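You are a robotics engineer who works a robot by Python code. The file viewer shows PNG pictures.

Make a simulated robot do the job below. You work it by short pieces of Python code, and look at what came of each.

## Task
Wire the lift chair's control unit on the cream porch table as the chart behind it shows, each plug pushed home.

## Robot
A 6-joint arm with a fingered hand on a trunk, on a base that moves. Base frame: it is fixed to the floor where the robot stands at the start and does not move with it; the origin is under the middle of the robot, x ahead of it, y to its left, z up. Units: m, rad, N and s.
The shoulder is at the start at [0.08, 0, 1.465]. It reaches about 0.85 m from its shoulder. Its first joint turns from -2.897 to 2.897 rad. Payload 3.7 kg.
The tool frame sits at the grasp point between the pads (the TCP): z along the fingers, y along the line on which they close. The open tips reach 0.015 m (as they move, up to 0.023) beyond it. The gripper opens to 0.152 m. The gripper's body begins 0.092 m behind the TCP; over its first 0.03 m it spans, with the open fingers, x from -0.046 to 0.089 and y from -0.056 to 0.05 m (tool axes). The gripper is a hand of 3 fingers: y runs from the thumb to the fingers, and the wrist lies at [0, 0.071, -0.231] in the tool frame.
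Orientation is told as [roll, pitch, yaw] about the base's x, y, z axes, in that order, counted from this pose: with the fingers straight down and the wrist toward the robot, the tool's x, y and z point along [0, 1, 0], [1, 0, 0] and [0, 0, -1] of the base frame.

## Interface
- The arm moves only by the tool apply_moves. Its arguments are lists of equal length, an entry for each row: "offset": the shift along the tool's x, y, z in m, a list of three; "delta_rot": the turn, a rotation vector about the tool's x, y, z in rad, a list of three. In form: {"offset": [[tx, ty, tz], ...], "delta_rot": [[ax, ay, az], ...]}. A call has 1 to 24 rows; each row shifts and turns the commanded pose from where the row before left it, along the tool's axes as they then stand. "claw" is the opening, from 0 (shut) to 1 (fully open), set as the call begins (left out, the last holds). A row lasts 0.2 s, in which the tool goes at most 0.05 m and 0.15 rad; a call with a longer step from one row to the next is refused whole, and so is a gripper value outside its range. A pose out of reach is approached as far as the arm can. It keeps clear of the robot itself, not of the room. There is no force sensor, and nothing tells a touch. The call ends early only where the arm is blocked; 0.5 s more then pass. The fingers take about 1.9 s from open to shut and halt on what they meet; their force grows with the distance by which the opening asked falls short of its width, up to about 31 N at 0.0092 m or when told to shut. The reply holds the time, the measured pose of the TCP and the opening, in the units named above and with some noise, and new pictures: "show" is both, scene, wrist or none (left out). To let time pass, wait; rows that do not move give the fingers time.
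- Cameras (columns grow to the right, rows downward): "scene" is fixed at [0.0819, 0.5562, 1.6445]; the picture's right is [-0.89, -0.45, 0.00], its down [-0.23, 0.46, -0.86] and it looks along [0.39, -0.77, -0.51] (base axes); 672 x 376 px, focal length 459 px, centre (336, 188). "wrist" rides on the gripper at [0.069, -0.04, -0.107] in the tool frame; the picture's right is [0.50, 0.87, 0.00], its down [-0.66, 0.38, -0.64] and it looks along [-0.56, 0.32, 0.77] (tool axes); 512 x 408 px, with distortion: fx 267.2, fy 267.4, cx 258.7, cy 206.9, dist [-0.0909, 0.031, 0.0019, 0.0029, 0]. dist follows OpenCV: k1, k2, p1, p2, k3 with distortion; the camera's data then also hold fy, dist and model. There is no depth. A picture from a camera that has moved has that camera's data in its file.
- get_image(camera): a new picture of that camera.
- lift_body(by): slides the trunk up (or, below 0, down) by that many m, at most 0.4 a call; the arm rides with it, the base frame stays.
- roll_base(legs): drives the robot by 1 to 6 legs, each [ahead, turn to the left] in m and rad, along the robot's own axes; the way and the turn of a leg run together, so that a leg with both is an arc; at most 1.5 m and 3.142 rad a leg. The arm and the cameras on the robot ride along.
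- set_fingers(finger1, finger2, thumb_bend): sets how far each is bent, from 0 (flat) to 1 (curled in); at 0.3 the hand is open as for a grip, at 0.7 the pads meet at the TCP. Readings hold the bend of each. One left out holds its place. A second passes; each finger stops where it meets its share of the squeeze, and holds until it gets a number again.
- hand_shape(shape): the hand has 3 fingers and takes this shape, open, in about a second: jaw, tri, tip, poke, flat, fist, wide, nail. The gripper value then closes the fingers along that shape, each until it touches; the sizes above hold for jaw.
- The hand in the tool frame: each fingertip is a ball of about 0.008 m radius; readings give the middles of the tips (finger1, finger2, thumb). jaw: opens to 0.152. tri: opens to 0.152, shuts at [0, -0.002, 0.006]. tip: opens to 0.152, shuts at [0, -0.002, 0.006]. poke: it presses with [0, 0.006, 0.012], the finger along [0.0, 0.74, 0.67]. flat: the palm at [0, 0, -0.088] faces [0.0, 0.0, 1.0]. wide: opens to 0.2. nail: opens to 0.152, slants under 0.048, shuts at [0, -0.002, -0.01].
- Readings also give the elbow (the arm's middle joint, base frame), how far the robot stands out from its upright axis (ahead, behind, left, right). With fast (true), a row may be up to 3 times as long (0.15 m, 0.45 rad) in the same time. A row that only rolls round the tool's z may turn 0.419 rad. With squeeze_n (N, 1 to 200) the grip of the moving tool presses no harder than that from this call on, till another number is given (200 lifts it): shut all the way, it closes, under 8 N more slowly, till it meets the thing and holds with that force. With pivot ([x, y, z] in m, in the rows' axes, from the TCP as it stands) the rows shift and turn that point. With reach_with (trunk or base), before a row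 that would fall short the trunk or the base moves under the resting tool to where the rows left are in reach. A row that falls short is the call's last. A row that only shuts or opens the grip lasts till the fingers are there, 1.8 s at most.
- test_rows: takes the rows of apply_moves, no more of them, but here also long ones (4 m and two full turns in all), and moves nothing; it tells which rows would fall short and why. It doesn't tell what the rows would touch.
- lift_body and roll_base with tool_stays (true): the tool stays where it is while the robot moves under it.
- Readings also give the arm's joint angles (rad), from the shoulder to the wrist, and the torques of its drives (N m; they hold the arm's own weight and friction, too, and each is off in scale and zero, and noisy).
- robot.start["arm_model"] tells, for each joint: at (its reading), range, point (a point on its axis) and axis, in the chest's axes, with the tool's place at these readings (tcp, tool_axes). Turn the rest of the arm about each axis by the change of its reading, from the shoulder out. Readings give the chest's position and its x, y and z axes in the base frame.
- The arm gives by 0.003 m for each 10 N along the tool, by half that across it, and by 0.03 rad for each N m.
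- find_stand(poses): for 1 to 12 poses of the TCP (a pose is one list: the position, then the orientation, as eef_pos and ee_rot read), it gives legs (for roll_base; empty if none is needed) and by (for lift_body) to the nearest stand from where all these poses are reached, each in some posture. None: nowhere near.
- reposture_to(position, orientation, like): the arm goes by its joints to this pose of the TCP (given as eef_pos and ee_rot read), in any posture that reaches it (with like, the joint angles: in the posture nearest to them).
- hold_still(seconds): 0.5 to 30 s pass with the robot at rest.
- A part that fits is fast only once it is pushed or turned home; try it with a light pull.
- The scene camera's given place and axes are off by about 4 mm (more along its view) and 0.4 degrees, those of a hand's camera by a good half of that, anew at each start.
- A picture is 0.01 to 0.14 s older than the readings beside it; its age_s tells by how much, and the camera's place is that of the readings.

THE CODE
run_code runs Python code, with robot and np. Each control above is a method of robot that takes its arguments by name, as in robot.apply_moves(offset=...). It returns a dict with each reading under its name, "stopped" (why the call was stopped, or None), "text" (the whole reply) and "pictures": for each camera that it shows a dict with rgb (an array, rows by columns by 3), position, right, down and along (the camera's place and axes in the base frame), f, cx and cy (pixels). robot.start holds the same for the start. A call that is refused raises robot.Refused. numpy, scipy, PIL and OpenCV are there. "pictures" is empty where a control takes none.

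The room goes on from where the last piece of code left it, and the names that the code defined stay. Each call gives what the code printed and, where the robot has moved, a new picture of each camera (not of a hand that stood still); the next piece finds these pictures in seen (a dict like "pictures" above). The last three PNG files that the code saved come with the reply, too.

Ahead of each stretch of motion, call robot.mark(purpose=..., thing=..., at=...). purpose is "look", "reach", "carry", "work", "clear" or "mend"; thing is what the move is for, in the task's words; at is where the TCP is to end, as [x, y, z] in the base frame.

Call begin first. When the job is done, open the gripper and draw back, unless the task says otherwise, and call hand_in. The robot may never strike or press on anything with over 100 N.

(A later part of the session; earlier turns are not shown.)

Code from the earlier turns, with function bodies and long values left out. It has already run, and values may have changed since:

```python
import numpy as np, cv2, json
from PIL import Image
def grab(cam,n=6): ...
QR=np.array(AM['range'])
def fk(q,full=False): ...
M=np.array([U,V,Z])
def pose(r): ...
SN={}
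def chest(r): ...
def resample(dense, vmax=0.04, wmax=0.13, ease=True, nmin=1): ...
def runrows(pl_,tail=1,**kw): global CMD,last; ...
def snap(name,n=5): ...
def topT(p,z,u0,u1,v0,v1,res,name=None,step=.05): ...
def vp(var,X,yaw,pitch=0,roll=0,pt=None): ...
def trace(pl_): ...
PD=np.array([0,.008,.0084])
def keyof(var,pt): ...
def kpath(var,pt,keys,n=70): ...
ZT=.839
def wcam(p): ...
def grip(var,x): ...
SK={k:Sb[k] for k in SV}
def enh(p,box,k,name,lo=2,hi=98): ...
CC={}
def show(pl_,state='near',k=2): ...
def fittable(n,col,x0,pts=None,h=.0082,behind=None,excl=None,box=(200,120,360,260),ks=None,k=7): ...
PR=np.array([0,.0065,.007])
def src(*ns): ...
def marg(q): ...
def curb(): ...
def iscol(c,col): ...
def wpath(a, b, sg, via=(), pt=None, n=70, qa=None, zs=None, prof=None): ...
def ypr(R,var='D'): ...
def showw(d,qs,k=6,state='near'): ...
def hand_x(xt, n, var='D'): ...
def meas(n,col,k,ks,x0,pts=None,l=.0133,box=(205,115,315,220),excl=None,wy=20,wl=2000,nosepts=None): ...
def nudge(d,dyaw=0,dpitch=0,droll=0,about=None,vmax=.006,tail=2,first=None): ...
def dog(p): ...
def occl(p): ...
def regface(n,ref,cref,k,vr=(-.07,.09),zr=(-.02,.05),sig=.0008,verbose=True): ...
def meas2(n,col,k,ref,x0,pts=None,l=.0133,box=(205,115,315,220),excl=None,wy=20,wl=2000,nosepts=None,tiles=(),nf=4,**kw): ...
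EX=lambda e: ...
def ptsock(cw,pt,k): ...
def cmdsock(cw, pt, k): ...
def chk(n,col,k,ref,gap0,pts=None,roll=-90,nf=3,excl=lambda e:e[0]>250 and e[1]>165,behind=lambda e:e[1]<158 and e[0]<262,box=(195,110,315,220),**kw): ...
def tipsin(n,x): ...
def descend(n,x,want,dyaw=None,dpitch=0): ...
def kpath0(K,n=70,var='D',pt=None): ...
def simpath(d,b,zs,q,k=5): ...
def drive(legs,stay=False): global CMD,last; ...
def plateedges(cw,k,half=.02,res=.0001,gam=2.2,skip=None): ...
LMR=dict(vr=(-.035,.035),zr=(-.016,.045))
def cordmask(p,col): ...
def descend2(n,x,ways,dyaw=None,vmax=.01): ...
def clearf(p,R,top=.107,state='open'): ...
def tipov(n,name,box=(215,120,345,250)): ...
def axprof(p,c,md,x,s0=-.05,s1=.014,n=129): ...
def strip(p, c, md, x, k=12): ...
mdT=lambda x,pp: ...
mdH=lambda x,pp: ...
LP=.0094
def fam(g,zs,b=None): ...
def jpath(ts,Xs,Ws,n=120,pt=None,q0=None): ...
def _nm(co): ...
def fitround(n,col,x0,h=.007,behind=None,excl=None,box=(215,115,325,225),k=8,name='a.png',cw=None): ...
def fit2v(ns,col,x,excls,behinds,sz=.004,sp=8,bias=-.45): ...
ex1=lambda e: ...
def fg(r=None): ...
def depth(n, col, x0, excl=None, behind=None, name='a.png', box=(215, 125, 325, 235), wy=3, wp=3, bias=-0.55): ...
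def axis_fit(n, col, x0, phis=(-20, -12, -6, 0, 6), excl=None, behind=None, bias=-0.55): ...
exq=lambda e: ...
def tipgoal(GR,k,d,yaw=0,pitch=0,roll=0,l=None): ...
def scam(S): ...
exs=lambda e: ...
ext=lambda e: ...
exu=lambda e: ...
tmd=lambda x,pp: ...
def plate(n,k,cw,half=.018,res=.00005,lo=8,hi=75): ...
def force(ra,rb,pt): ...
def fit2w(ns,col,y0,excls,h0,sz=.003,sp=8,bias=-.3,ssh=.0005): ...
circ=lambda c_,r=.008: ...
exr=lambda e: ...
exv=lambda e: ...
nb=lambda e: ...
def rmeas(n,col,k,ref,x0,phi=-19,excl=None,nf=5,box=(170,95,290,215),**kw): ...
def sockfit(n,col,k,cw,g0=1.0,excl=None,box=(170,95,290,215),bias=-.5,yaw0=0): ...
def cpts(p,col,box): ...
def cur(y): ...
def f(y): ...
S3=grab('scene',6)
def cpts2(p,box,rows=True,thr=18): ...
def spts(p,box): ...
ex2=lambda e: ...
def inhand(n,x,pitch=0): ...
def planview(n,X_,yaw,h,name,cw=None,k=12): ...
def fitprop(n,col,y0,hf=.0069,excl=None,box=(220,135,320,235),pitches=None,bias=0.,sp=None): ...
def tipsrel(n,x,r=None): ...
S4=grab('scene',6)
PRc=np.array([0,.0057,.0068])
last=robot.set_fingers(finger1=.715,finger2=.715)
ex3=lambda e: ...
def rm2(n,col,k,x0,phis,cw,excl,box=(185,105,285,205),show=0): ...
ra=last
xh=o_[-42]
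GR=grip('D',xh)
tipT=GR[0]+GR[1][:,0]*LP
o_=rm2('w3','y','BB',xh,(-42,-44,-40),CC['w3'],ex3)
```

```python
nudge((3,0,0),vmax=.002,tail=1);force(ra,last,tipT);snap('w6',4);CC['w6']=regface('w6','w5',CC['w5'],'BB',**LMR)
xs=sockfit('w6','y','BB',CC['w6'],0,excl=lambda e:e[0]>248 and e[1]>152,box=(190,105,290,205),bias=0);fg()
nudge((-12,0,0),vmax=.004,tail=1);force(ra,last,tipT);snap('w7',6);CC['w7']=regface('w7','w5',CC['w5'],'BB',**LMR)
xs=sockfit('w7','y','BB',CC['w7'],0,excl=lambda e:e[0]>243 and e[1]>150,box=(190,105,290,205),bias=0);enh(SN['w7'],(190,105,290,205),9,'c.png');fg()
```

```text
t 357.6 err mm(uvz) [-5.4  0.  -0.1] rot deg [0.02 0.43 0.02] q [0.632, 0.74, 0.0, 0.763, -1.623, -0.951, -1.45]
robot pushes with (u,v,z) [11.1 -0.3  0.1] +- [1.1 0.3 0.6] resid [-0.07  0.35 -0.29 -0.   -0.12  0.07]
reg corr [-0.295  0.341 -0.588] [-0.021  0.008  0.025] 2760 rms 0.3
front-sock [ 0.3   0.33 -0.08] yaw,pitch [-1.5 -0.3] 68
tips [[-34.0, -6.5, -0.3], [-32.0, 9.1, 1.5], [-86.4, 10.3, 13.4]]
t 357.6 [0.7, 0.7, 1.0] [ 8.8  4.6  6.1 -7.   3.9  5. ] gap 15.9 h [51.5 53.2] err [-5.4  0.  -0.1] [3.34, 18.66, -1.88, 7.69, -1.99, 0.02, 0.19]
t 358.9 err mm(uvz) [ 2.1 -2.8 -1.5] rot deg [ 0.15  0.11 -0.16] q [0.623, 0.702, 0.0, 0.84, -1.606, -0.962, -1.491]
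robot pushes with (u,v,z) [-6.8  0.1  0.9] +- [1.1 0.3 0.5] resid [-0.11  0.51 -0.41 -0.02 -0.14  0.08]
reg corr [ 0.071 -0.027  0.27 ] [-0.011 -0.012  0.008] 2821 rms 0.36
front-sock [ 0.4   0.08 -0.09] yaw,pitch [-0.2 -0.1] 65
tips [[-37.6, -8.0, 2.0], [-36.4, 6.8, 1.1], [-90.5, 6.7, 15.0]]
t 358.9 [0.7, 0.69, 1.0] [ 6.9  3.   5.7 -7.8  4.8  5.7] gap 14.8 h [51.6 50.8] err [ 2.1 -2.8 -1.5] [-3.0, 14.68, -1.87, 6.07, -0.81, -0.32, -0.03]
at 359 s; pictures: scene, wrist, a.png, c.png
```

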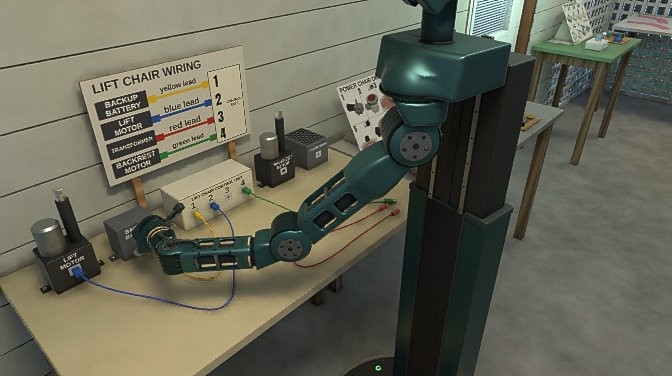

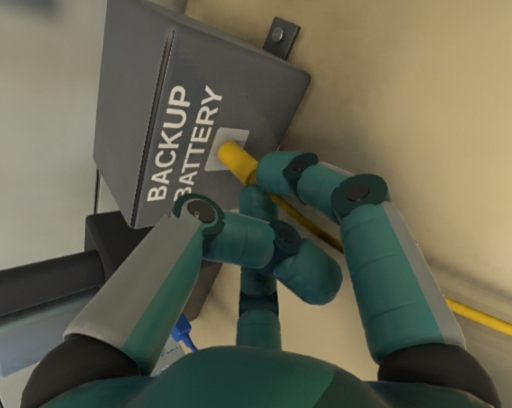

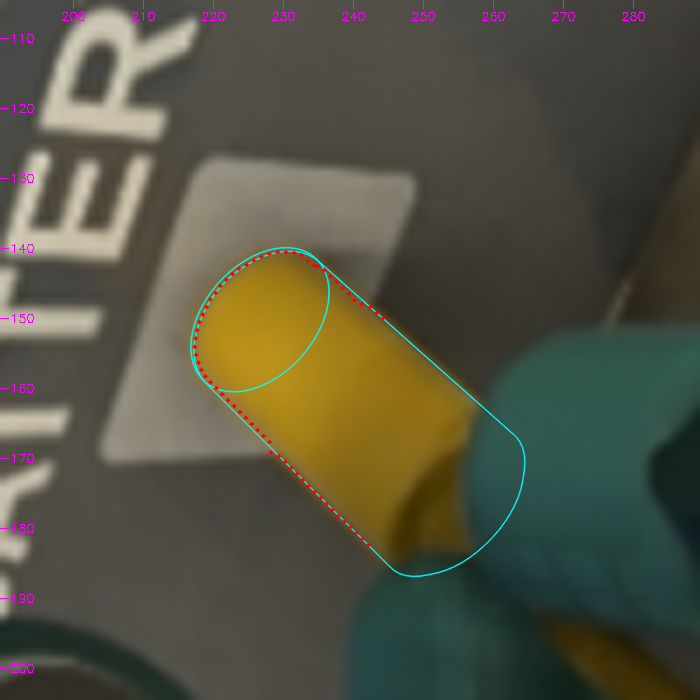

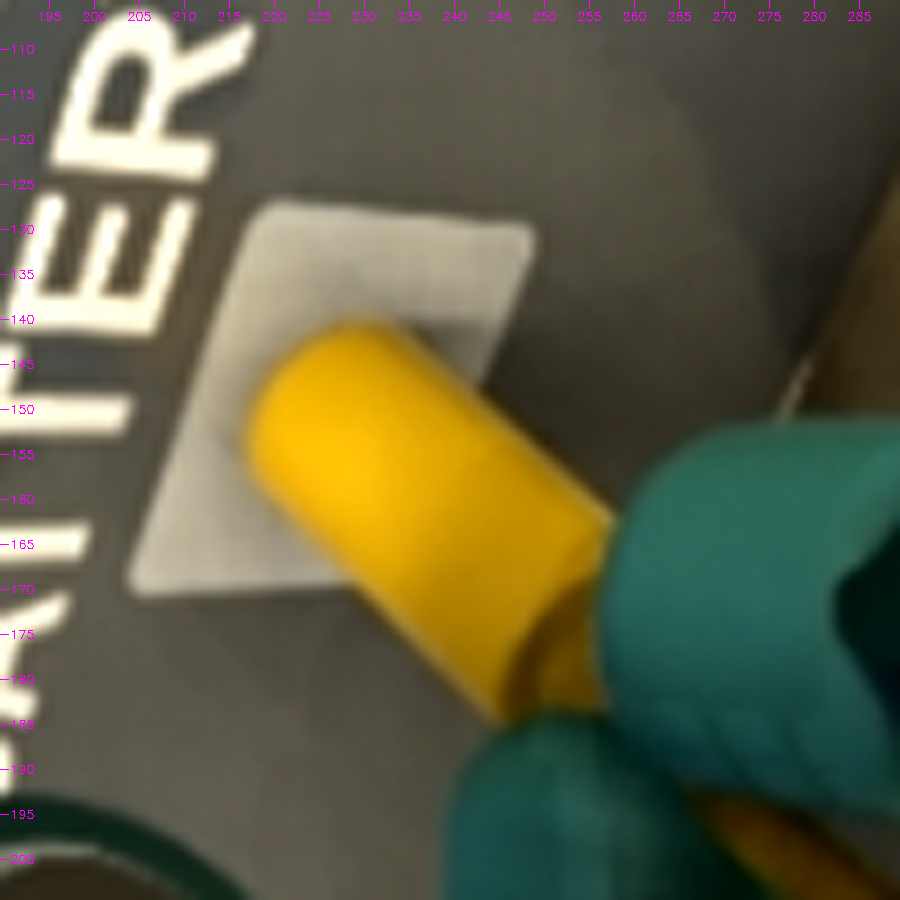

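```python
robot.mark(purpose='clear',thing='yellow plug in the backup battery',at=(M.T@np.array([.93,.16,.93])).tolist())
last=robot.set_fingers(finger1=.63,finger2=.63);fg()
S5=grab('scene',8)
im=topT(scam(S5),ZT+.004,.5,1.05,-.65,.05,.0007,'a.png')
enh(S5,(280,170,420,280),7,'b.png')
print([ (n,round(p['r']['t'])) for n,p in SN.items() if p.get('r') and 190<p['r']['t']<275])
```

```text
t 360.2 [0.63, 0.63, 1.0] [ 17.3  11.2   7.  -19.   11.5   6. ] gap 36.3 h [45.1 46.8] err [-0.8 -2.  -0.5] [-0.58, 16.06, -1.84, 6.82, -1.14, -0.11, 0.01]
[('m2', 190), ('m3', 198), ('m4', 199), ('m5', 201), ('m6', 201), ('m7', 203), ('m8', 205), ('m9', 206), ('m10', 208), ('m11', 209), ('n0', 217), ('n1', 220), ('n2', 221), ('n3', 222), ('n4', 224), ('n5', 226), ('n6', 227), ('n7', 231), ('o0', 236), ('o1', 238), ('o2', 239), ('o3', 240), ('o4', 241), ('o5', 243), ('o6', 244), ('o7', 247), ('p0', 247), ('p1', 258), ('p2', 260), ('p3', 261), ('p4', 262), ('p5', 264), ('p6', 266), ('p7', 267), ('p8', 268), ('p9', 269), ('q0', 273), ('q1', 274)]
at 360 s; pictures: scene, wrist, a.png, b.png
```

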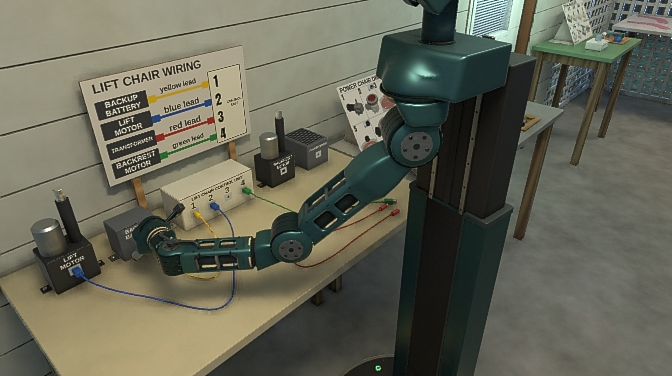

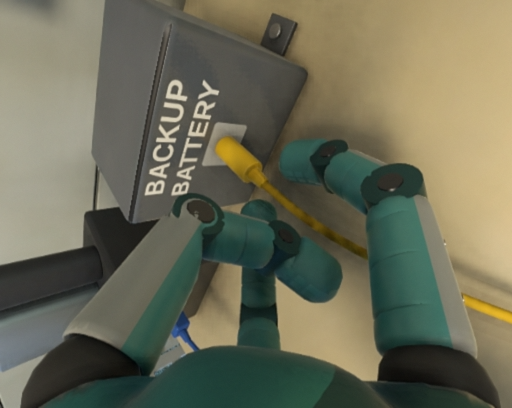

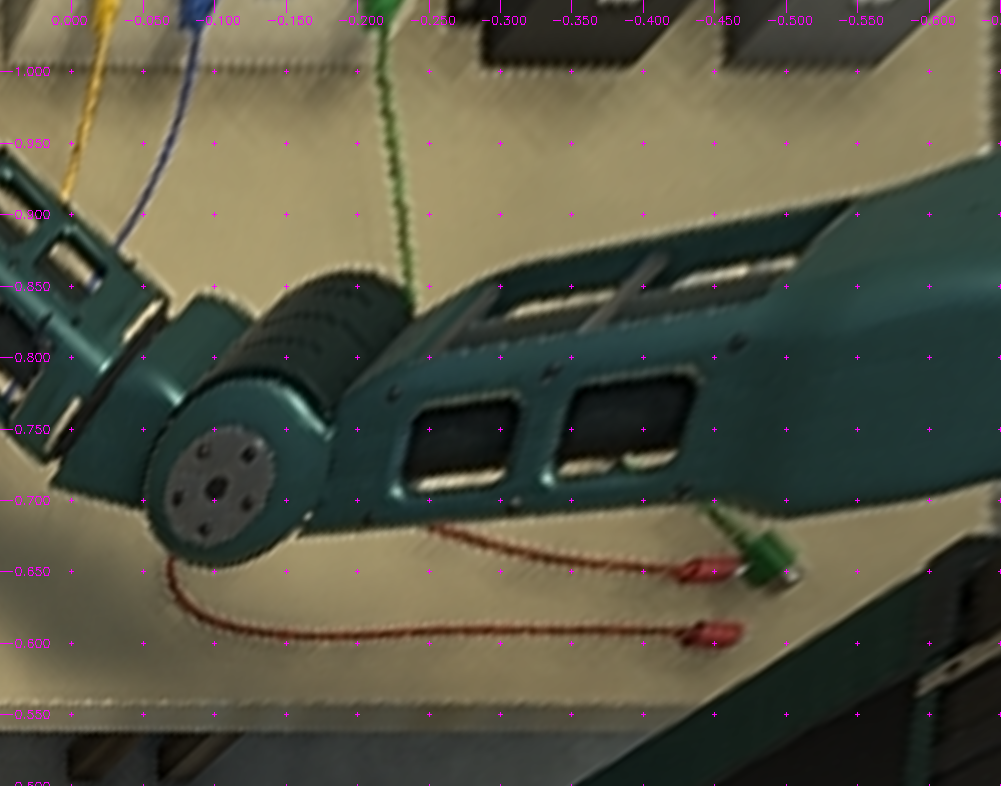

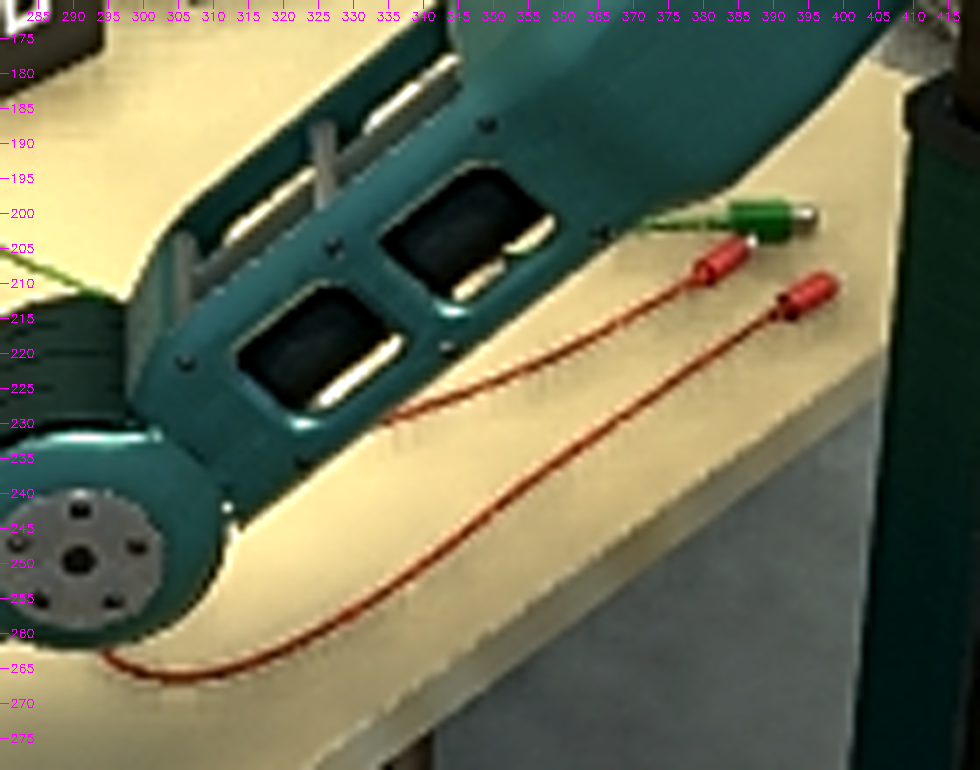

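```python
im=topT(scam(S3),ZT+.004,.5,1.05,-.65,.05,.0007,'a.png');im=topT(scam(S4),ZT+.004,.5,1.05,-.65,.05,.0007,'b.png')
print(QR,curb(),last['chest position'],last['trunk travel left (down, up)'])
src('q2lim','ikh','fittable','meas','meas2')
```

```text
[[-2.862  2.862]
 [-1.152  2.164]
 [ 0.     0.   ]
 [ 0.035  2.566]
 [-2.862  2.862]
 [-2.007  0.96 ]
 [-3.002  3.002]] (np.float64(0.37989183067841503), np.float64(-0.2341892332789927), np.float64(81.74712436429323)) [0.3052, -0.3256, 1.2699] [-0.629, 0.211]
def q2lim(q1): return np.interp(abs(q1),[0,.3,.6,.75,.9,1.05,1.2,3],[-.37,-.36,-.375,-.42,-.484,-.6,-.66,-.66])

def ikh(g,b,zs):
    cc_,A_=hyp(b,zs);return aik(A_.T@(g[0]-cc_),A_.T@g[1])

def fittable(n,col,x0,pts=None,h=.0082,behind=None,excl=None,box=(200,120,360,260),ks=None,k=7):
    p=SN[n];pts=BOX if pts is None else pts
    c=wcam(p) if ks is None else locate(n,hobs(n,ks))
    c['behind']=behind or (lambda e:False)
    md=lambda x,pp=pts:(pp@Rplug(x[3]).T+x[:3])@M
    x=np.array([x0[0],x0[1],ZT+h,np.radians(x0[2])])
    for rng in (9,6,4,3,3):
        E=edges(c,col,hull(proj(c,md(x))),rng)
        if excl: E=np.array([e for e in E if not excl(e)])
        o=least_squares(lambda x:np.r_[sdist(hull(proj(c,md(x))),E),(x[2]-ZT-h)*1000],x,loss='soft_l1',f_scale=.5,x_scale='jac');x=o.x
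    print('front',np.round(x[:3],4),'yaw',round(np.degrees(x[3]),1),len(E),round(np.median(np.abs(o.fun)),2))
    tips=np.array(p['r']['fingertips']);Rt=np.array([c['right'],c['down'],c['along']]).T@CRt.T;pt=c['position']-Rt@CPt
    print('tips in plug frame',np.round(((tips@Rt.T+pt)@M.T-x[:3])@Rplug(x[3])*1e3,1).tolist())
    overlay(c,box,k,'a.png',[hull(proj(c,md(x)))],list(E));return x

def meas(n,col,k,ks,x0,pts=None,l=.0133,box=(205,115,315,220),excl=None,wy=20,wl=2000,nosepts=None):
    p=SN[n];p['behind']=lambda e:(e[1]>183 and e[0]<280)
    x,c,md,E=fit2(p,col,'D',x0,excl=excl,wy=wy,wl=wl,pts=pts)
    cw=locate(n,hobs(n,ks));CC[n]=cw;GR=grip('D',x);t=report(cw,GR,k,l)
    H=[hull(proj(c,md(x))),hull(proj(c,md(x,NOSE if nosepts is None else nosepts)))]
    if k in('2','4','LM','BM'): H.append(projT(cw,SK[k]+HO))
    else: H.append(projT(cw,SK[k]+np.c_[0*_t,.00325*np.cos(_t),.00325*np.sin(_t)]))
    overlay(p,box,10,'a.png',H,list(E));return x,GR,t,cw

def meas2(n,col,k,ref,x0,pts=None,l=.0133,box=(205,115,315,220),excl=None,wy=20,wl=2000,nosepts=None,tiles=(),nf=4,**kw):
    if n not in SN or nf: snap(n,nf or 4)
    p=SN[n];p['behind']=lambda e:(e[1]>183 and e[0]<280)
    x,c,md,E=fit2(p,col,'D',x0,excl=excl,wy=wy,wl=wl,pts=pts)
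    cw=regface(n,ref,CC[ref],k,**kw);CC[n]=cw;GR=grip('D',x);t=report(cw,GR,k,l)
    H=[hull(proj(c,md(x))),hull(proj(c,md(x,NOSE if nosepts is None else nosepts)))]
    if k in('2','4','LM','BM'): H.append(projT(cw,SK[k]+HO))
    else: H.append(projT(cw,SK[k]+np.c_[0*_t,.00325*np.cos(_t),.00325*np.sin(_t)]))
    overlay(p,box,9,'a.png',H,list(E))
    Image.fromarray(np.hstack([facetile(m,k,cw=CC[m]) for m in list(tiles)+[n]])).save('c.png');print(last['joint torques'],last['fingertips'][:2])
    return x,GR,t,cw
at 360 s; pictures: a.png, b.png
```

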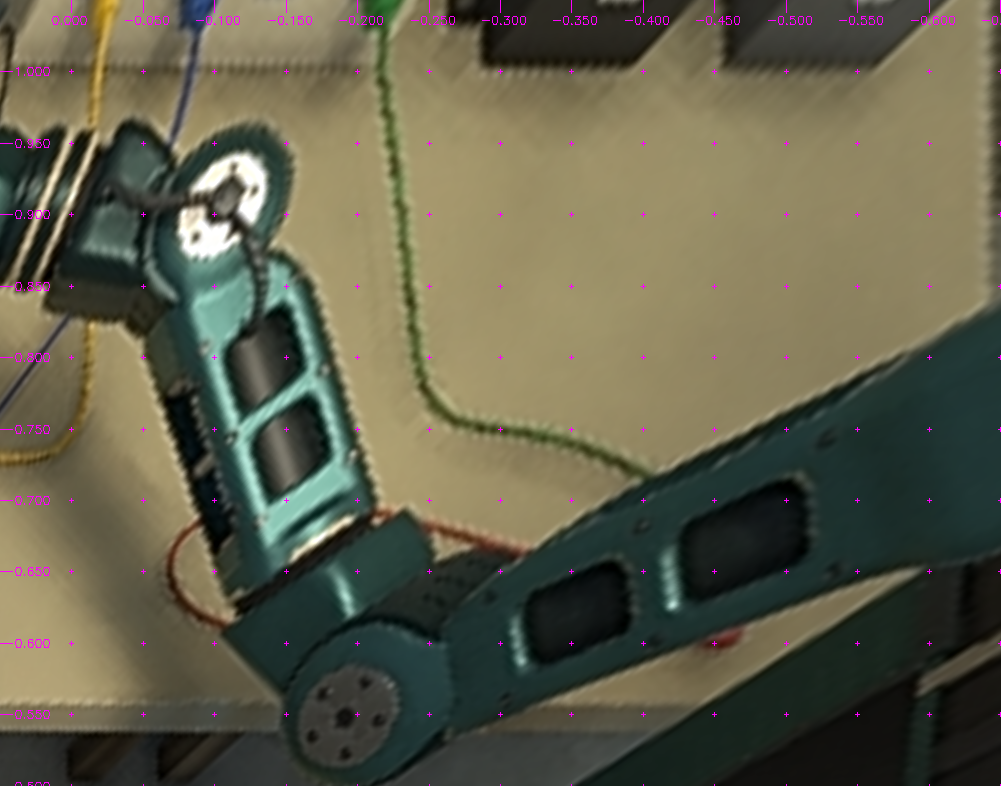

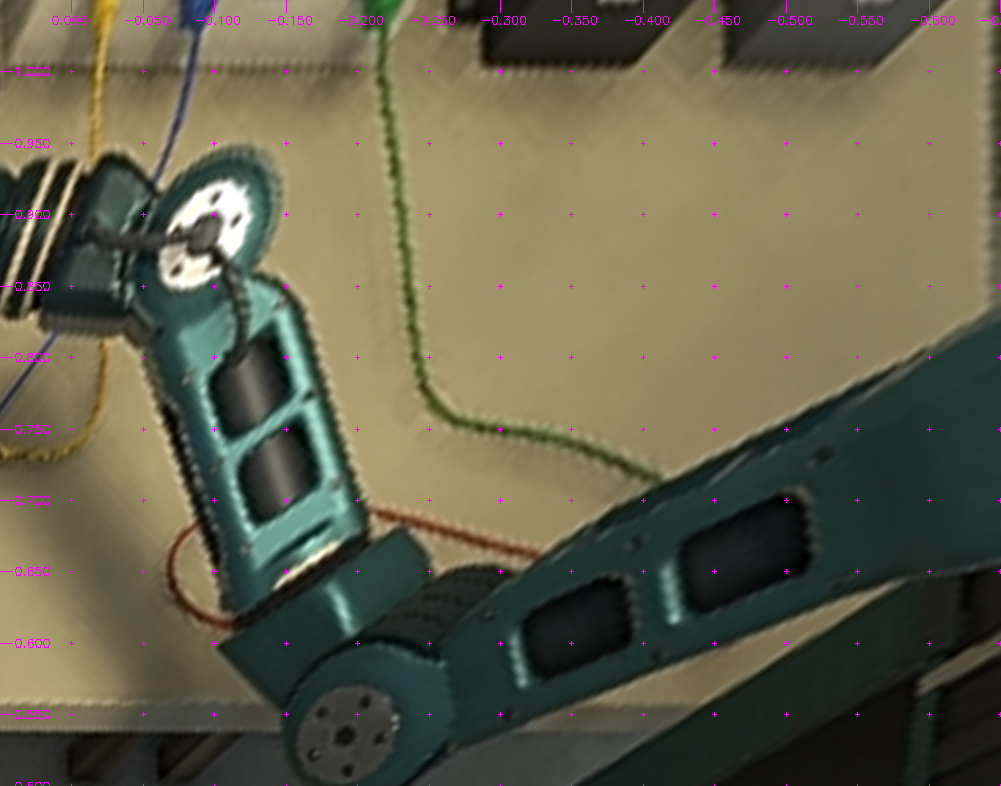

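```python
def famR(g,z_):
    f_=[s for s in fam(g,z_) if s[0]=='R'];return ('/'.join(s[1:7] for s in f_) if f_ else '  --  ')
for z_ in(1.27,1.31,1.36):
    print('trunk',z_)
    for nm,X,y_,pit,ro in(('r1 pick',(.651,-.446,ZT+.011),-90,3,0),('r2 pick',(.607,-.447,ZT+.011),-90,3,0),('prop',(.707,-.425,ZT+.015),-80,-6,0),('relief',(.704,-.41,ZT+.015),-75,-14,5),('g2',(.663,-.49,ZT+.011),-130,5,0)):
        print(' ',nm,[s for s in fam(vp('D',X,y_,pit,ro,pt=PRc),z_) if s[0]=='R'])
for k in('3','TR'):
  for z_ in(1.22,1.27,1.31,1.38):
    for pit in(-8,0,8,14):
        print(k,z_,pit,' | '.join(' '.join(famR(vp('D',SK[k]+[-.036,0,0],y_,pit,ro,pt=PRc),z_) for ro in(-30,-15,0,15)) for y_ in(0,-8)))
```

```text
trunk 1.27
  r1 pick ['R- 0.58 [ 1.75 -0.05  1.98 -1.3  -1.33 -1.99]']
  r2 pick ['R- 0.46 [ 1.81 -0.17  2.1  -1.28 -1.27 -2.  ]']
  prop ['R- 0.56 [ 1.74  0.05  2.01 -1.05 -1.32 -2.2 ]']
  relief ['R- 0.44 [ 1.82  0.02  2.13 -0.81 -1.34 -2.31]']
  g2 ['R- 0.13 [ 1.83  0.44  1.27 -1.49 -1.88 -1.68]']
trunk 1.31
  r1 pick ['R- 0.71 [ 1.75 -0.07  1.85 -1.34 -1.29 -1.83]']
  r2 pick ['R- 0.60 [ 1.81 -0.19  1.96 -1.33 -1.23 -1.85]']
  prop ['R- 0.68 [ 1.74  0.01  1.89 -1.09 -1.24 -2.06]']
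  relief ['R- 0.55 [ 1.82 -0.02  2.01 -0.84 -1.23 -2.19]']
  g2 ['R- 0.15 [ 1.83  0.45  1.1  -1.44 -1.86 -1.52]']
trunk 1.36
  r1 pick ['R- 0.75 [ 1.75 -0.07  1.66 -1.4  -1.26 -1.64]']
  r2 pick ['R- 0.79 [ 1.81 -0.19  1.77 -1.4  -1.19 -1.65]']
  prop ['R- 0.84 [ 1.74 -0.    1.71 -1.16 -1.16 -1.88]']
  relief ['R- 0.71 [ 1.82 -0.05  1.85 -0.9  -1.11 -2.03]']
  g2 ['R- 0.19 [ 1.83  0.51  0.8  -1.37 -1.82 -1.27]']
3 1.22 -8   --     --   --0.04 +-0.23/- 0.09 | --0.11 - 0.00 - 0.14 - 0.28
3 1.22 0   --   --0.11 --0.02 +-0.22/- 0.08 | - 0.01 - 0.10 - 0.20 - 0.32
3 1.22 8 --0.01 - 0.00 - 0.03 +-0.21/- 0.06 | - 0.21 - 0.26 - 0.32 - 0.39
3 1.22 14 - 0.21 - 0.16 - 0.10 +-0.18/- 0.03 | - 0.42 - 0.44 - 0.48 - 0.50
3 1.27 -8   --   --0.11 --0.02 +-0.22/- 0.08 | - 0.01 - 0.10 - 0.20 - 0.32
3 1.27 0 --0.04 --0.02 - 0.02 +-0.21/- 0.06 | - 0.19 - 0.24 - 0.31 - 0.38
3 1.27 8 - 0.23 - 0.17 - 0.11 +-0.18/- 0.03 | - 0.45 - 0.47 - 0.50 - 0.52
3 1.27 14 - 0.56 - 0.46 - 0.27 +-0.12/--0.04 | - 0.70 - 0.73 - 0.76 - 0.76
3 1.31 -8 --0.09 --0.05 - 0.01 +-0.21/- 0.07 | - 0.14 - 0.20 - 0.28 - 0.36
3 1.31 0 - 0.12 - 0.09 - 0.07 +-0.19/- 0.04 | - 0.36 - 0.38 - 0.42 - 0.46
3 1.31 8 - 0.51 - 0.40 - 0.23 +-0.13/--0.02 | - 0.68 - 0.69 - 0.71 - 0.70
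3 1.31 14 - 0.92 - 0.87 - 0.65 + 0.11 | - 0.97 - 1.02 - 1.03 - 1.01
3 1.38 -8 - 0.21 - 0.14 - 0.09 +-0.18/- 0.03 | - 0.47 - 0.46 - 0.47 - 0.48
3 1.38 0 - 0.62 - 0.48 - 0.28 +-0.11/--0.05 | - 0.79 - 0.79 - 0.79 - 0.76
3 1.38 8 - 0.84 - 0.97 - 1.03 + 0.92 | - 0.72 - 0.90 - 1.00 - 1.02
3 1.38 14 - 0.70 - 0.70 - 0.39 + 0.33 | - 0.62 - 0.83 - 0.86 - 0.54
TR 1.22 -8 + 0.08 + 0.02 +-0.01 +-0.00 | + 0.14 + 0.10 + 0.07 + 0.07
TR 1.22 0 + 0.19 + 0.11 + 0.06 + 0.03 | + 0.28 + 0.22 + 0.17 + 0.14
TR 1.22 8 + 0.31 + 0.20 + 0.13 + 0.06 | + 0.45 + 0.35 + 0.27 + 0.20
TR 1.22 14 + 0.37 + 0.25 + 0.15 + 0.06 | + 0.55 + 0.43 + 0.32 + 0.23
TR 1.27 -8 + 0.20 + 0.13 + 0.10 + 0.10 | + 0.22 + 0.23 + 0.19 + 0.18
TR 1.27 0 + 0.30 + 0.21 + 0.14 + 0.10 | + 0.43 + 0.34 + 0.27 + 0.22
TR 1.27 8 + 0.38 + 0.26 + 0.17 + 0.08 | + 0.56 + 0.44 + 0.34 + 0.25
TR 1.27 14 + 0.39 + 0.27 + 0.16 + 0.03 | + 0.60 + 0.47 + 0.35 + 0.23
TR 1.31 -8 + 0.30 + 0.23 + 0.18   --   | + 0.34 + 0.34 + 0.29 + 0.27
TR 1.31 0 + 0.38 + 0.28 + 0.20   --   | + 0.54 + 0.43 + 0.34 + 0.27
TR 1.31 8 + 0.40 + 0.29 + 0.18   --   | + 0.61 + 0.48 + 0.36 + 0.24
TR 1.31 14 + 0.36 + 0.26 + 0.13   --   | + 0.53 + 0.46 + 0.33 + 0.17
TR 1.38 -8 + 0.35 + 0.09   --     --   | + 0.40 + 0.29   --     --  
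TR 1.38 0 + 0.31 + 0.07   --     --   | + 0.38 + 0.31   --     --  
TR 1.38 8 + 0.11   --     --     --   | + 0.08 + 0.20   --     --  
TR 1.38 14   --     --     --     --   |   --     --     --     --
at 360 s; pictures: none, as the robot has not moved
```

```python
zs=last['chest position'][2]
k0=keyof('D',PD);print(k0)
d=kpath('D',PD,[(k0[0]-.012,k0[1]-.002,.908,-10,11,2),(.91,.13,.935,-18,8,0),(.80,-.10,.945,-45,4,0),(.70,-.33,.925,-76,3,0),(.655,-.425,.888,-88,3,0),(.651,-.442,.871,-90,3,0)],n=120)
pl=resample(d,.045,.13);show(pl,k=2)
```

```text
[ 0.965  0.181  0.887 -9.383 12.651  2.073]
margin 0.3182282037691664 19
[ 0.62  0.71  0.83 -1.61 -0.96 -1.49] [0.965 0.181 0.887] {'f': 37, 'b': 89, 'c': 140, 'w': 107} {'fing': 9, 'thumb': 9, 'b': 9, 'c': 9, 'w': 9}
[ 0.59  0.62  1.2  -1.38 -1.1  -1.86] [0.931 0.159 0.926] {'f': 78, 'b': 134, 'c': 184, 'w': 156} {'fing': 9, 'thumb': 9, 'b': 9, 'c': 9, 'w': 9}
[ 0.6   0.48  1.53 -1.34 -1.32 -2.06] [0.883 0.086 0.939] {'f': 92, 'b': 151, 'c': 200, 'w': 173} {'fing': 9, 'thumb': 9, 'b': 9, 'c': 9, 'w': 9}
[ 0.65  0.36  1.79 -1.35 -1.45 -2.17] [0.845 0.005 0.943] {'f': 96, 'b': 157, 'c': 206, 'w': 180} {'fing': 9, 'thumb': 9, 'b': 9, 'c': 9, 'w': 9}
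[ 0.74  0.24  1.99 -1.37 -1.54 -2.25] [ 0.811 -0.076  0.945] {'f': 98, 'b': 160, 'c': 208, 'w': 183} {'fing': 9, 'thumb': 9, 'b': 9, 'c': 9, 'w': 9}
[ 0.87  0.14  2.14 -1.4  -1.59 -2.28] [ 0.775 -0.157  0.944] {'f': 97, 'b': 159, 'c': 208, 'w': 183} {'fing': 9, 'thumb': 9, 'b': 9, 'c': 9, 'w': 9}
[ 1.06  0.06  2.22 -1.39 -1.6  -2.29] [ 0.74  -0.239  0.937] {'f': 90, 'b': 154, 'c': 201, 'w': 177} {'fing': 9, 'thumb': 9, 'b': 9, 'c': 9, 'w': 9}
[ 1.3   0.    2.25 -1.36 -1.56 -2.26] [ 0.705 -0.319  0.927] {'f': 80, 'b': 143, 'c': 191, 'w': 167} {'fing': 9, 'thumb': 9, 'b': 9, 'c': 9, 'w': 9}
[ 1.57 -0.04  2.2  -1.3  -1.46 -2.19] [ 0.667 -0.396  0.904] {'f': 57, 'b': 121, 'c': 169, 'w': 144} {'fing': 9, 'thumb': 9, 'b': 9, 'c': 9, 'w': 9}
[ 1.74 -0.04  2.06 -1.29 -1.37 -2.08] [ 0.651 -0.442  0.871] {'f': 24, 'b': 88, 'c': 135, 'w': 111} {'fing': 9, 'thumb': 9, 'b': 9, 'c': 9, 'w': 9}
[ 1.74 -0.04  2.06 -1.29 -1.37 -2.08] [ 0.651 -0.442  0.871] {'f': 24, 'b': 88, 'c': 135, 'w': 111} {'fing': 9, 'thumb': 9, 'b': 9, 'c': 9, 'w': 9}
max dq [0.136 0.07  0.    0.22  0.115 0.126 0.214]
at 360 s; pictures: none, as the robot has not moved
```

```python
c__,A__=chest(last);m_,qs=trace(pl)
print([np.round(M@(c__+A__@fk(q,True)[2][3])-[0,0,ZT],2).tolist() for q in qs[::3]])
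robot.mark(purpose='reach',thing='red plug (farther one)',at=pl[-1][0].tolist())
runrows(pl,tail=1,squeeze_n=8);fg();snap('x0',6)
xr=fitround('x0','r',(.652,-.467,-90),box=(200,100,330,230),k=7)
im=topT(wcam(SN['x0']),ZT+.003,.58,.78,-.55,-.35,.00025,'b.png',step=.02)
```

```text
[[0.56, 0.02, 0.19], [0.53, 0.0, 0.16], [0.5, -0.05, 0.12], [0.47, -0.1, 0.1], [0.44, -0.13, 0.09], [0.42, -0.16, 0.09], [0.41, -0.16, 0.09]]
t 364.4 err mm(uvz) [ 0.2 -4.1 -2.3] rot deg [ 0.26 -0.09  0.1 ] q [1.751, -0.038, 0.0, 2.058, -1.278, -1.356, -2.077]
t 364.4 [0.63, 0.63, 1.0] [ 17.3  11.2   7.  -19.   11.5   6. ] gap 36.3 h [28.7 29.3] err [ 0.2 -4.1 -2.3] [-1.03, 5.77, -1.91, 6.64, -1.23, 0.51, 0.05]
front [ 0.651 -0.457  0.846] yaw -87.8 54 0.11 bias -0.49 tips [-15.2   0.6  22.3]
at 364 s; pictures: scene, wrist, a.png, b.png
```

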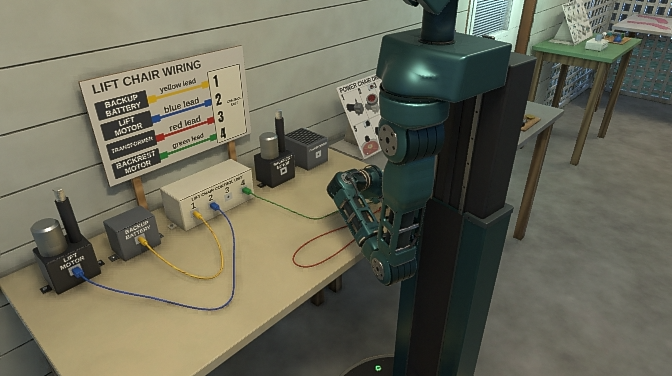

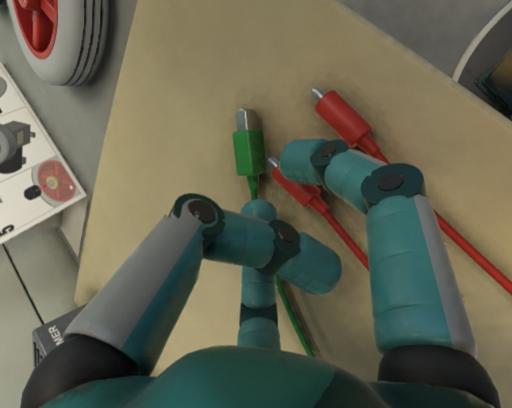

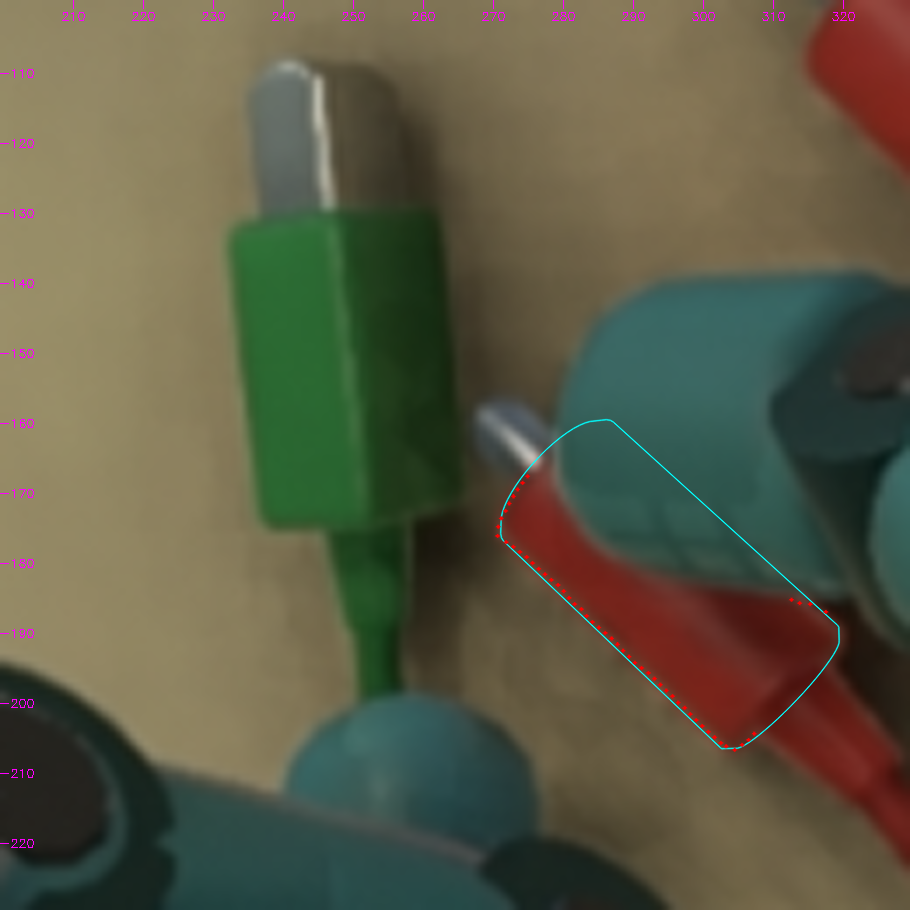

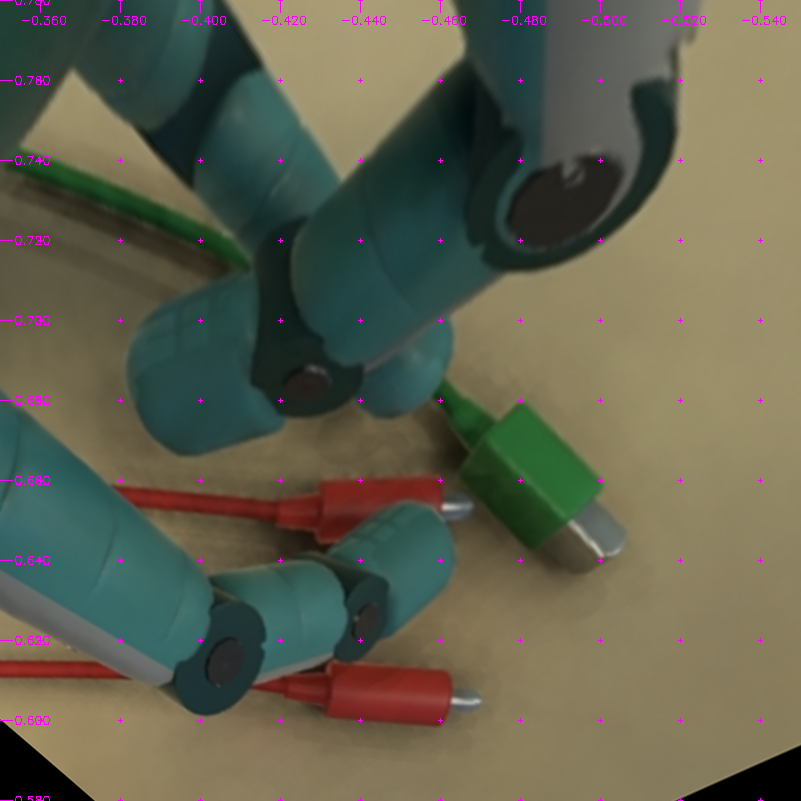

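```python
xg=fittable('x0','g',(.652,-.489,-134),box=(210,95,300,205),k=8,excl=lambda e:e[1]>172 and 243<e[0]<261)
Image.open('a.png').save('c.png')
xr2=fitround('x0','r',(.607,-.461,-92),box=(290,70,400,180),k=8,excl=lambda e:e[0]>358 and e[1]>130,name='b.png')
ra=last
descend('x0',xr,(-22.5,.8,4.0),dyaw=1);fg();force(ra,last,PR);snap('x1',5)
xr=fitround('x1','r',(xr[0],xr[1],np.degrees(xr[3])),box=(200,110,330,240),k=7,excl=lambda e:e[0]>278 and e[1]>185)
```

```text
front [ 0.647 -0.488  0.847] yaw -136.0 87 0.11
tips in plug frame [[-21.4, -42.9, 20.6], [-48.2, -18.4, 21.2], [-65.2, -63.3, 44.3]]
front [ 0.605 -0.459  0.846] yaw -94.6 111 0.09 bias -0.53 tips [-21.   45.   22.3]
move [ -0.049   7.293 -18.336] err now [ 0.172 -4.066 -2.288]
t 365.6 err mm(uvz) [ 0.8 -1.7  0.5] rot deg [ 0.15 -0.08 -0.09] q [1.724, -0.065, 0.0, 2.016, -1.299, -1.346, -2.007]
t 365.6 [0.63, 0.63, 1.0] [ 17.3  11.2   7.  -19.   11.5   6. ] gap 36.3 h [12.  12.6] err [ 0.8 -1.7  0.5] [-0.37, 5.69, -1.94, 6.82, -1.1, 0.34, -0.05]
robot pushes with (u,v,z) [-0.7  0.  -0.2] +- [0.4 1.3 0.8] resid [ 0.46  0.28  0.29  0.17 -0.   -0.02]
front [ 0.652 -0.458  0.846] yaw -87.7 71 0.12 bias -0.43 tips [-23.1   1.5   5.1]
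at 366 s; pictures: scene, wrist, c.png, b.png, a.png
```

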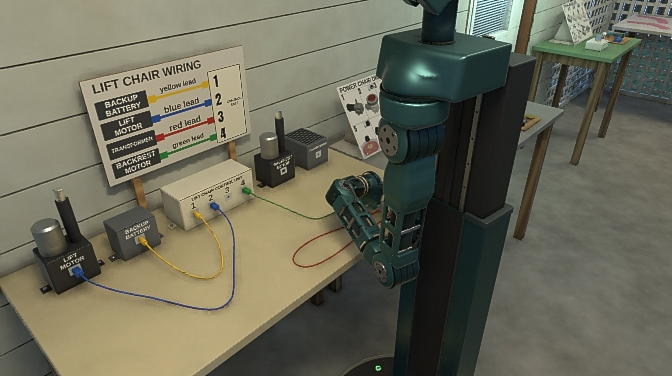

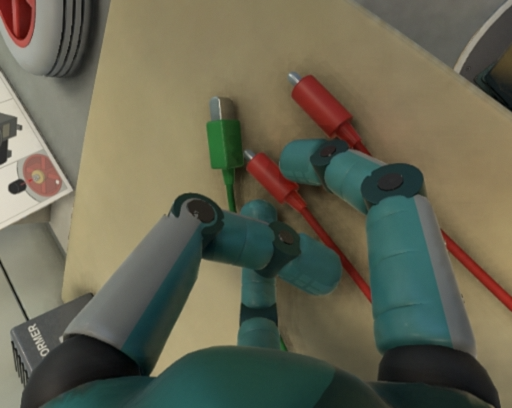

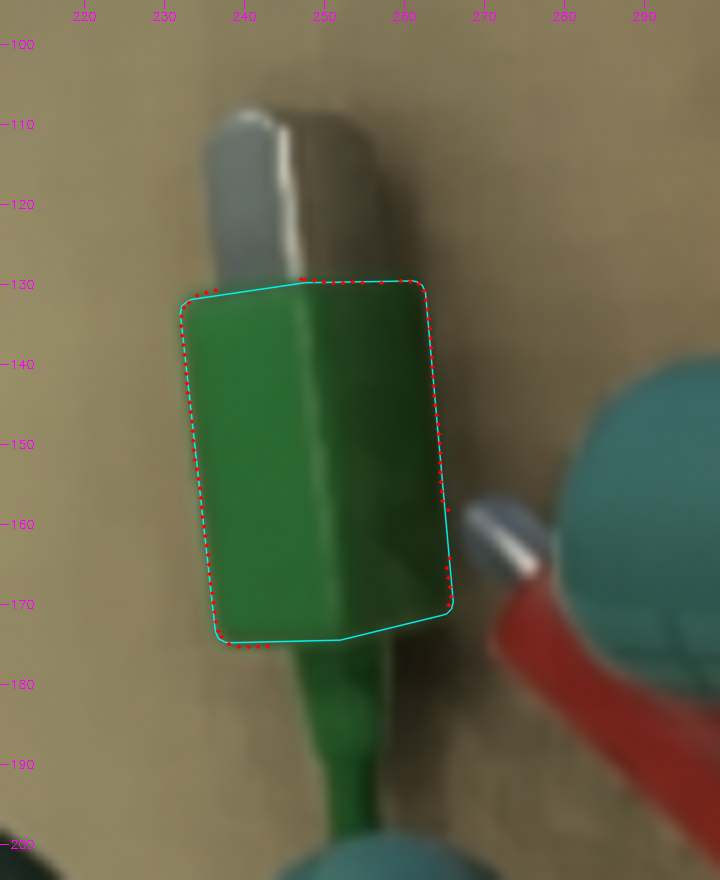

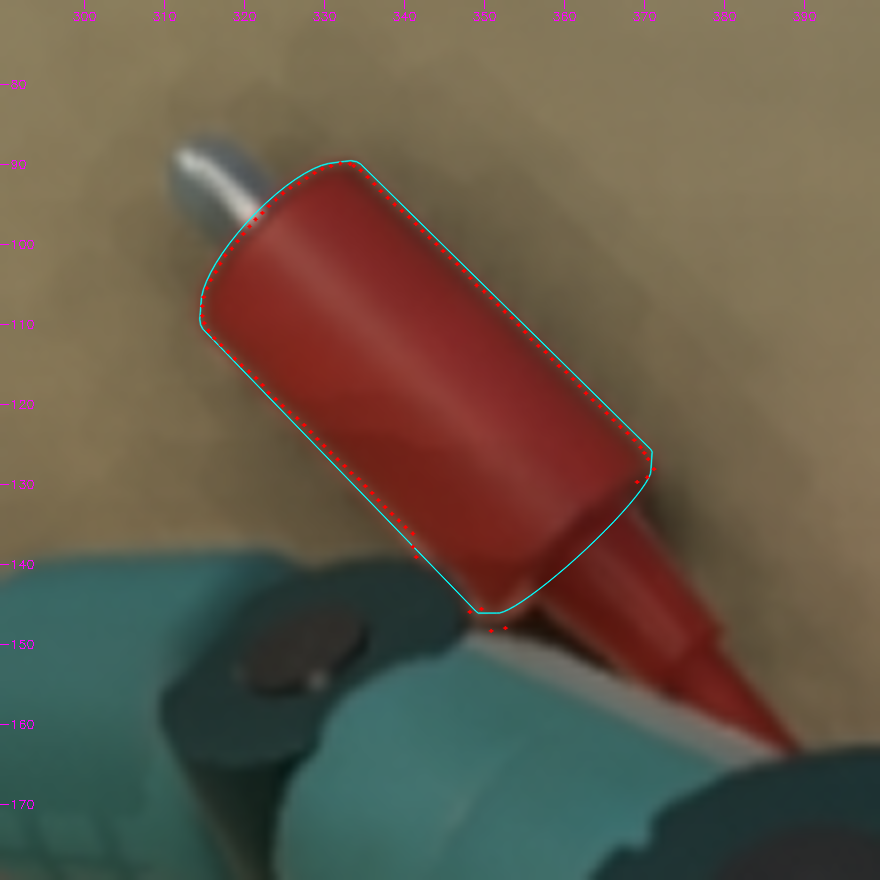

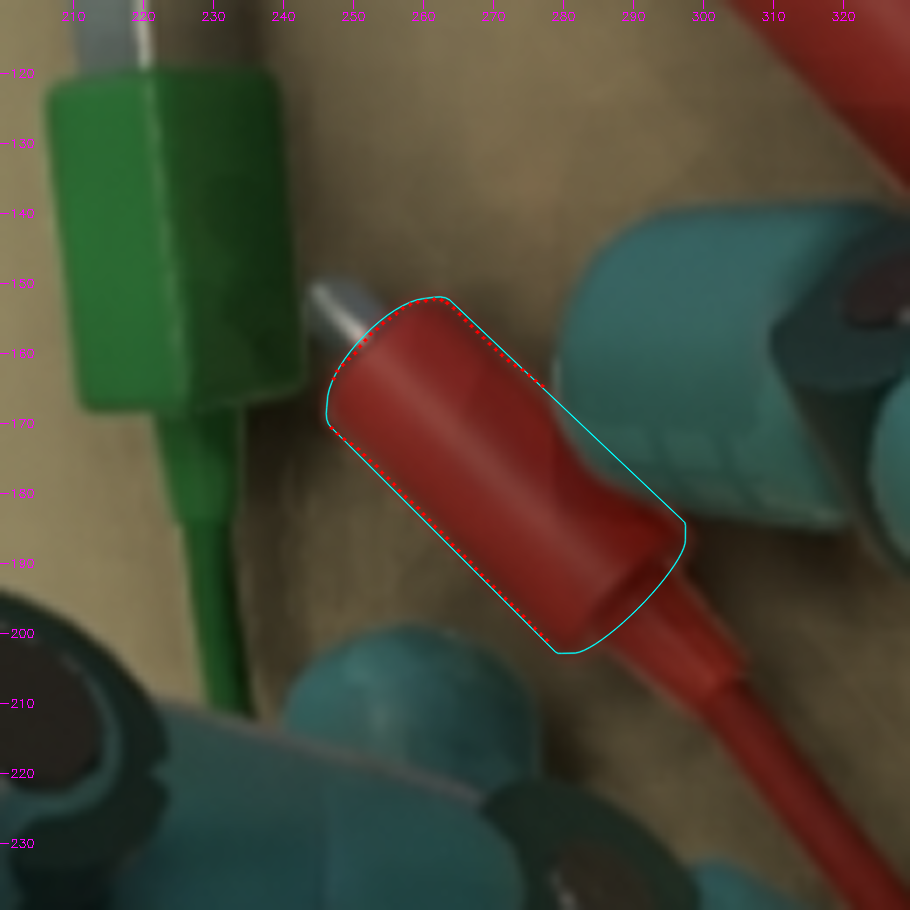

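```python
nudge((-.8,0,-1.9),tail=1);fg();force(ra,last,PR)
h_=np.mean([((pose(last)[0]+pose(last)[1]@np.array(t))[2]-ZT)*1e3 for t in last['fingertips'][:2]]);print(h_)
if h_<11.2:
    last=robot.set_fingers(finger1=.70,finger2=.70);fg();force(ra,last,PR)
snap('x2',5);xr=fitround('x2','r',(xr[0],xr[1],np.degrees(xr[3])),box=(200,110,330,240),k=7,excl=lambda e:(e[0]>268 and e[1]>160) or e[1]>186)
```

```text
t 366.0 err mm(uvz) [-1.1  0.3  1.2] rot deg [ 0.15 -0.08 -0.09] q [1.726, -0.07, 0.0, 2.014, -1.3, -1.342, -2.0]
t 366.0 [0.63, 0.63, 1.0] [ 17.3  11.2   7.  -19.   11.5   6. ] gap 36.3 h [10.8 11.4] err [-1.1  0.3  1.2] [-0.5, 5.54, -1.91, 6.24, -1.15, 0.3, 0.0]
robot pushes with (u,v,z) [-0.5 -1.  -1.3] +- [0.4 1.3 0.8] resid [ 0.11  0.29  0.03  0.03 -0.05  0.01]
11.06057425316359
t 367.3 [0.66, 0.66, 1.0] [ 12.8   7.9   6.7 -14.5   7.7   7.4] gap 27.3 h [13.2 12.9] err [-1.1  0.4  1.3] [-0.65, 5.95, -1.88, 6.65, -1.11, 0.26, -0.04]
robot pushes with (u,v,z) [-0.8  0.5 -0.1] +- [0.4 1.3 0.8] resid [ 0.3   0.6   0.12  0.11 -0.05 -0.01]
front [ 0.651 -0.458  0.846] yaw -87.5 47 0.1 bias -0.31 tips [-21.2   0.    5.7]
at 367 s; pictures: scene, wrist, a.png
```

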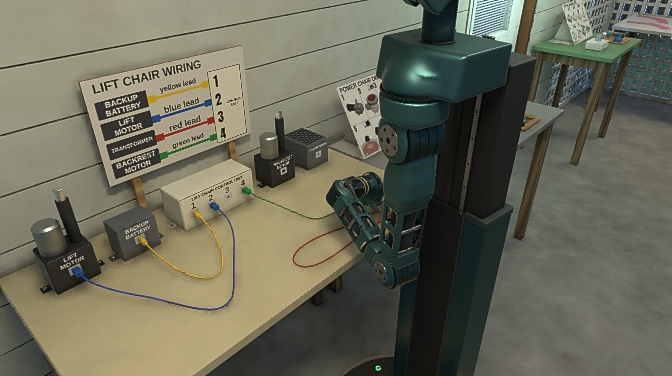

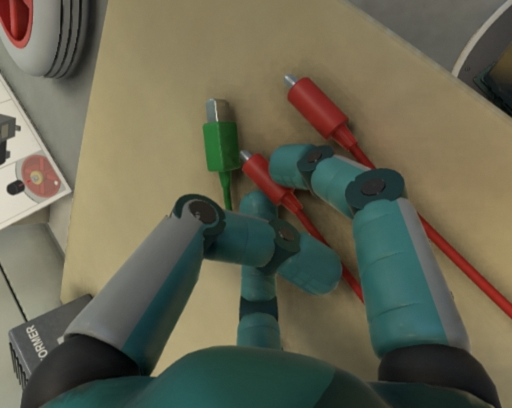

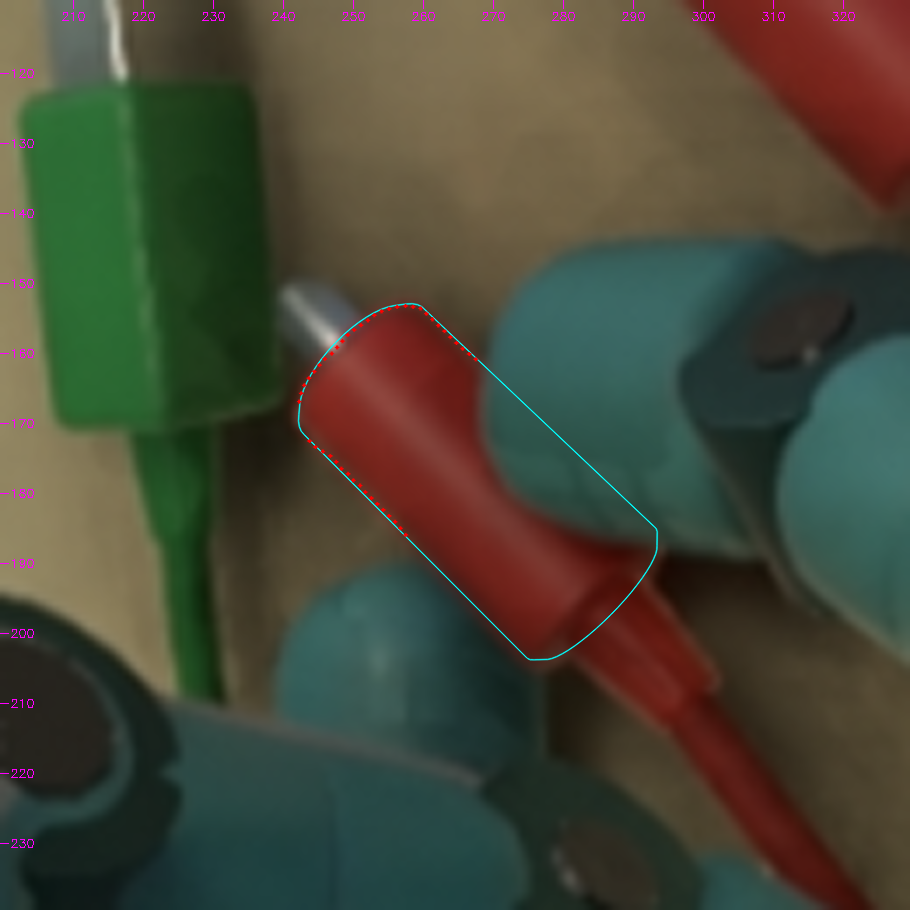

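```python
nudge((0,0,-2.6),tail=1);fg();force(ra,last,PR)
snap('x3',5);xr=fitround('x3','r',(xr[0],xr[1],np.degrees(xr[3])),box=(200,110,330,240),k=7,excl=lambda e:(e[0]>268 and e[1]>160) or e[1]>186)
xg=fittable('x3','g',(xg[0],xg[1],-136),box=(180,85,270,195),k=8,excl=lambda e:e[1]>168 and 215<e[0]<234)
```

```text
t 368.2 err mm(uvz) [-1.2 -0.5  2.2] rot deg [-0.08 -0.35  0.02] q [1.724, -0.073, 0.0, 2.011, -1.307, -1.339, -1.986]
t 368.2 [0.66, 0.65, 1.0] [ 11.7   6.8   8.2 -13.2   7.6   7.9] gap 24.9 h [11.1 10.9] err [-1.2 -0.5  2.2] [-0.08, 3.44, -1.92, 4.23, -0.3, -0.11, -0.01]
robot pushes with (u,v,z) [-0.6 -3.  -7.6] +- [0.4 1.3 0.8] resid [ 0.01  0.04 -0.   -0.01 -0.02  0.01]
front [ 0.65  -0.459  0.846] yaw -87.8 42 0.1 bias -0.45 tips [-20.6  -0.    4.2]
front [ 0.647 -0.488  0.848] yaw -135.8 91 0.09
tips in plug frame [[-27.8, -42.1, 2.5], [-46.5, -25.7, 2.3], [-70.2, -70.3, 25.5]]
at 368 s; pictures: scene, wrist, a.png
```

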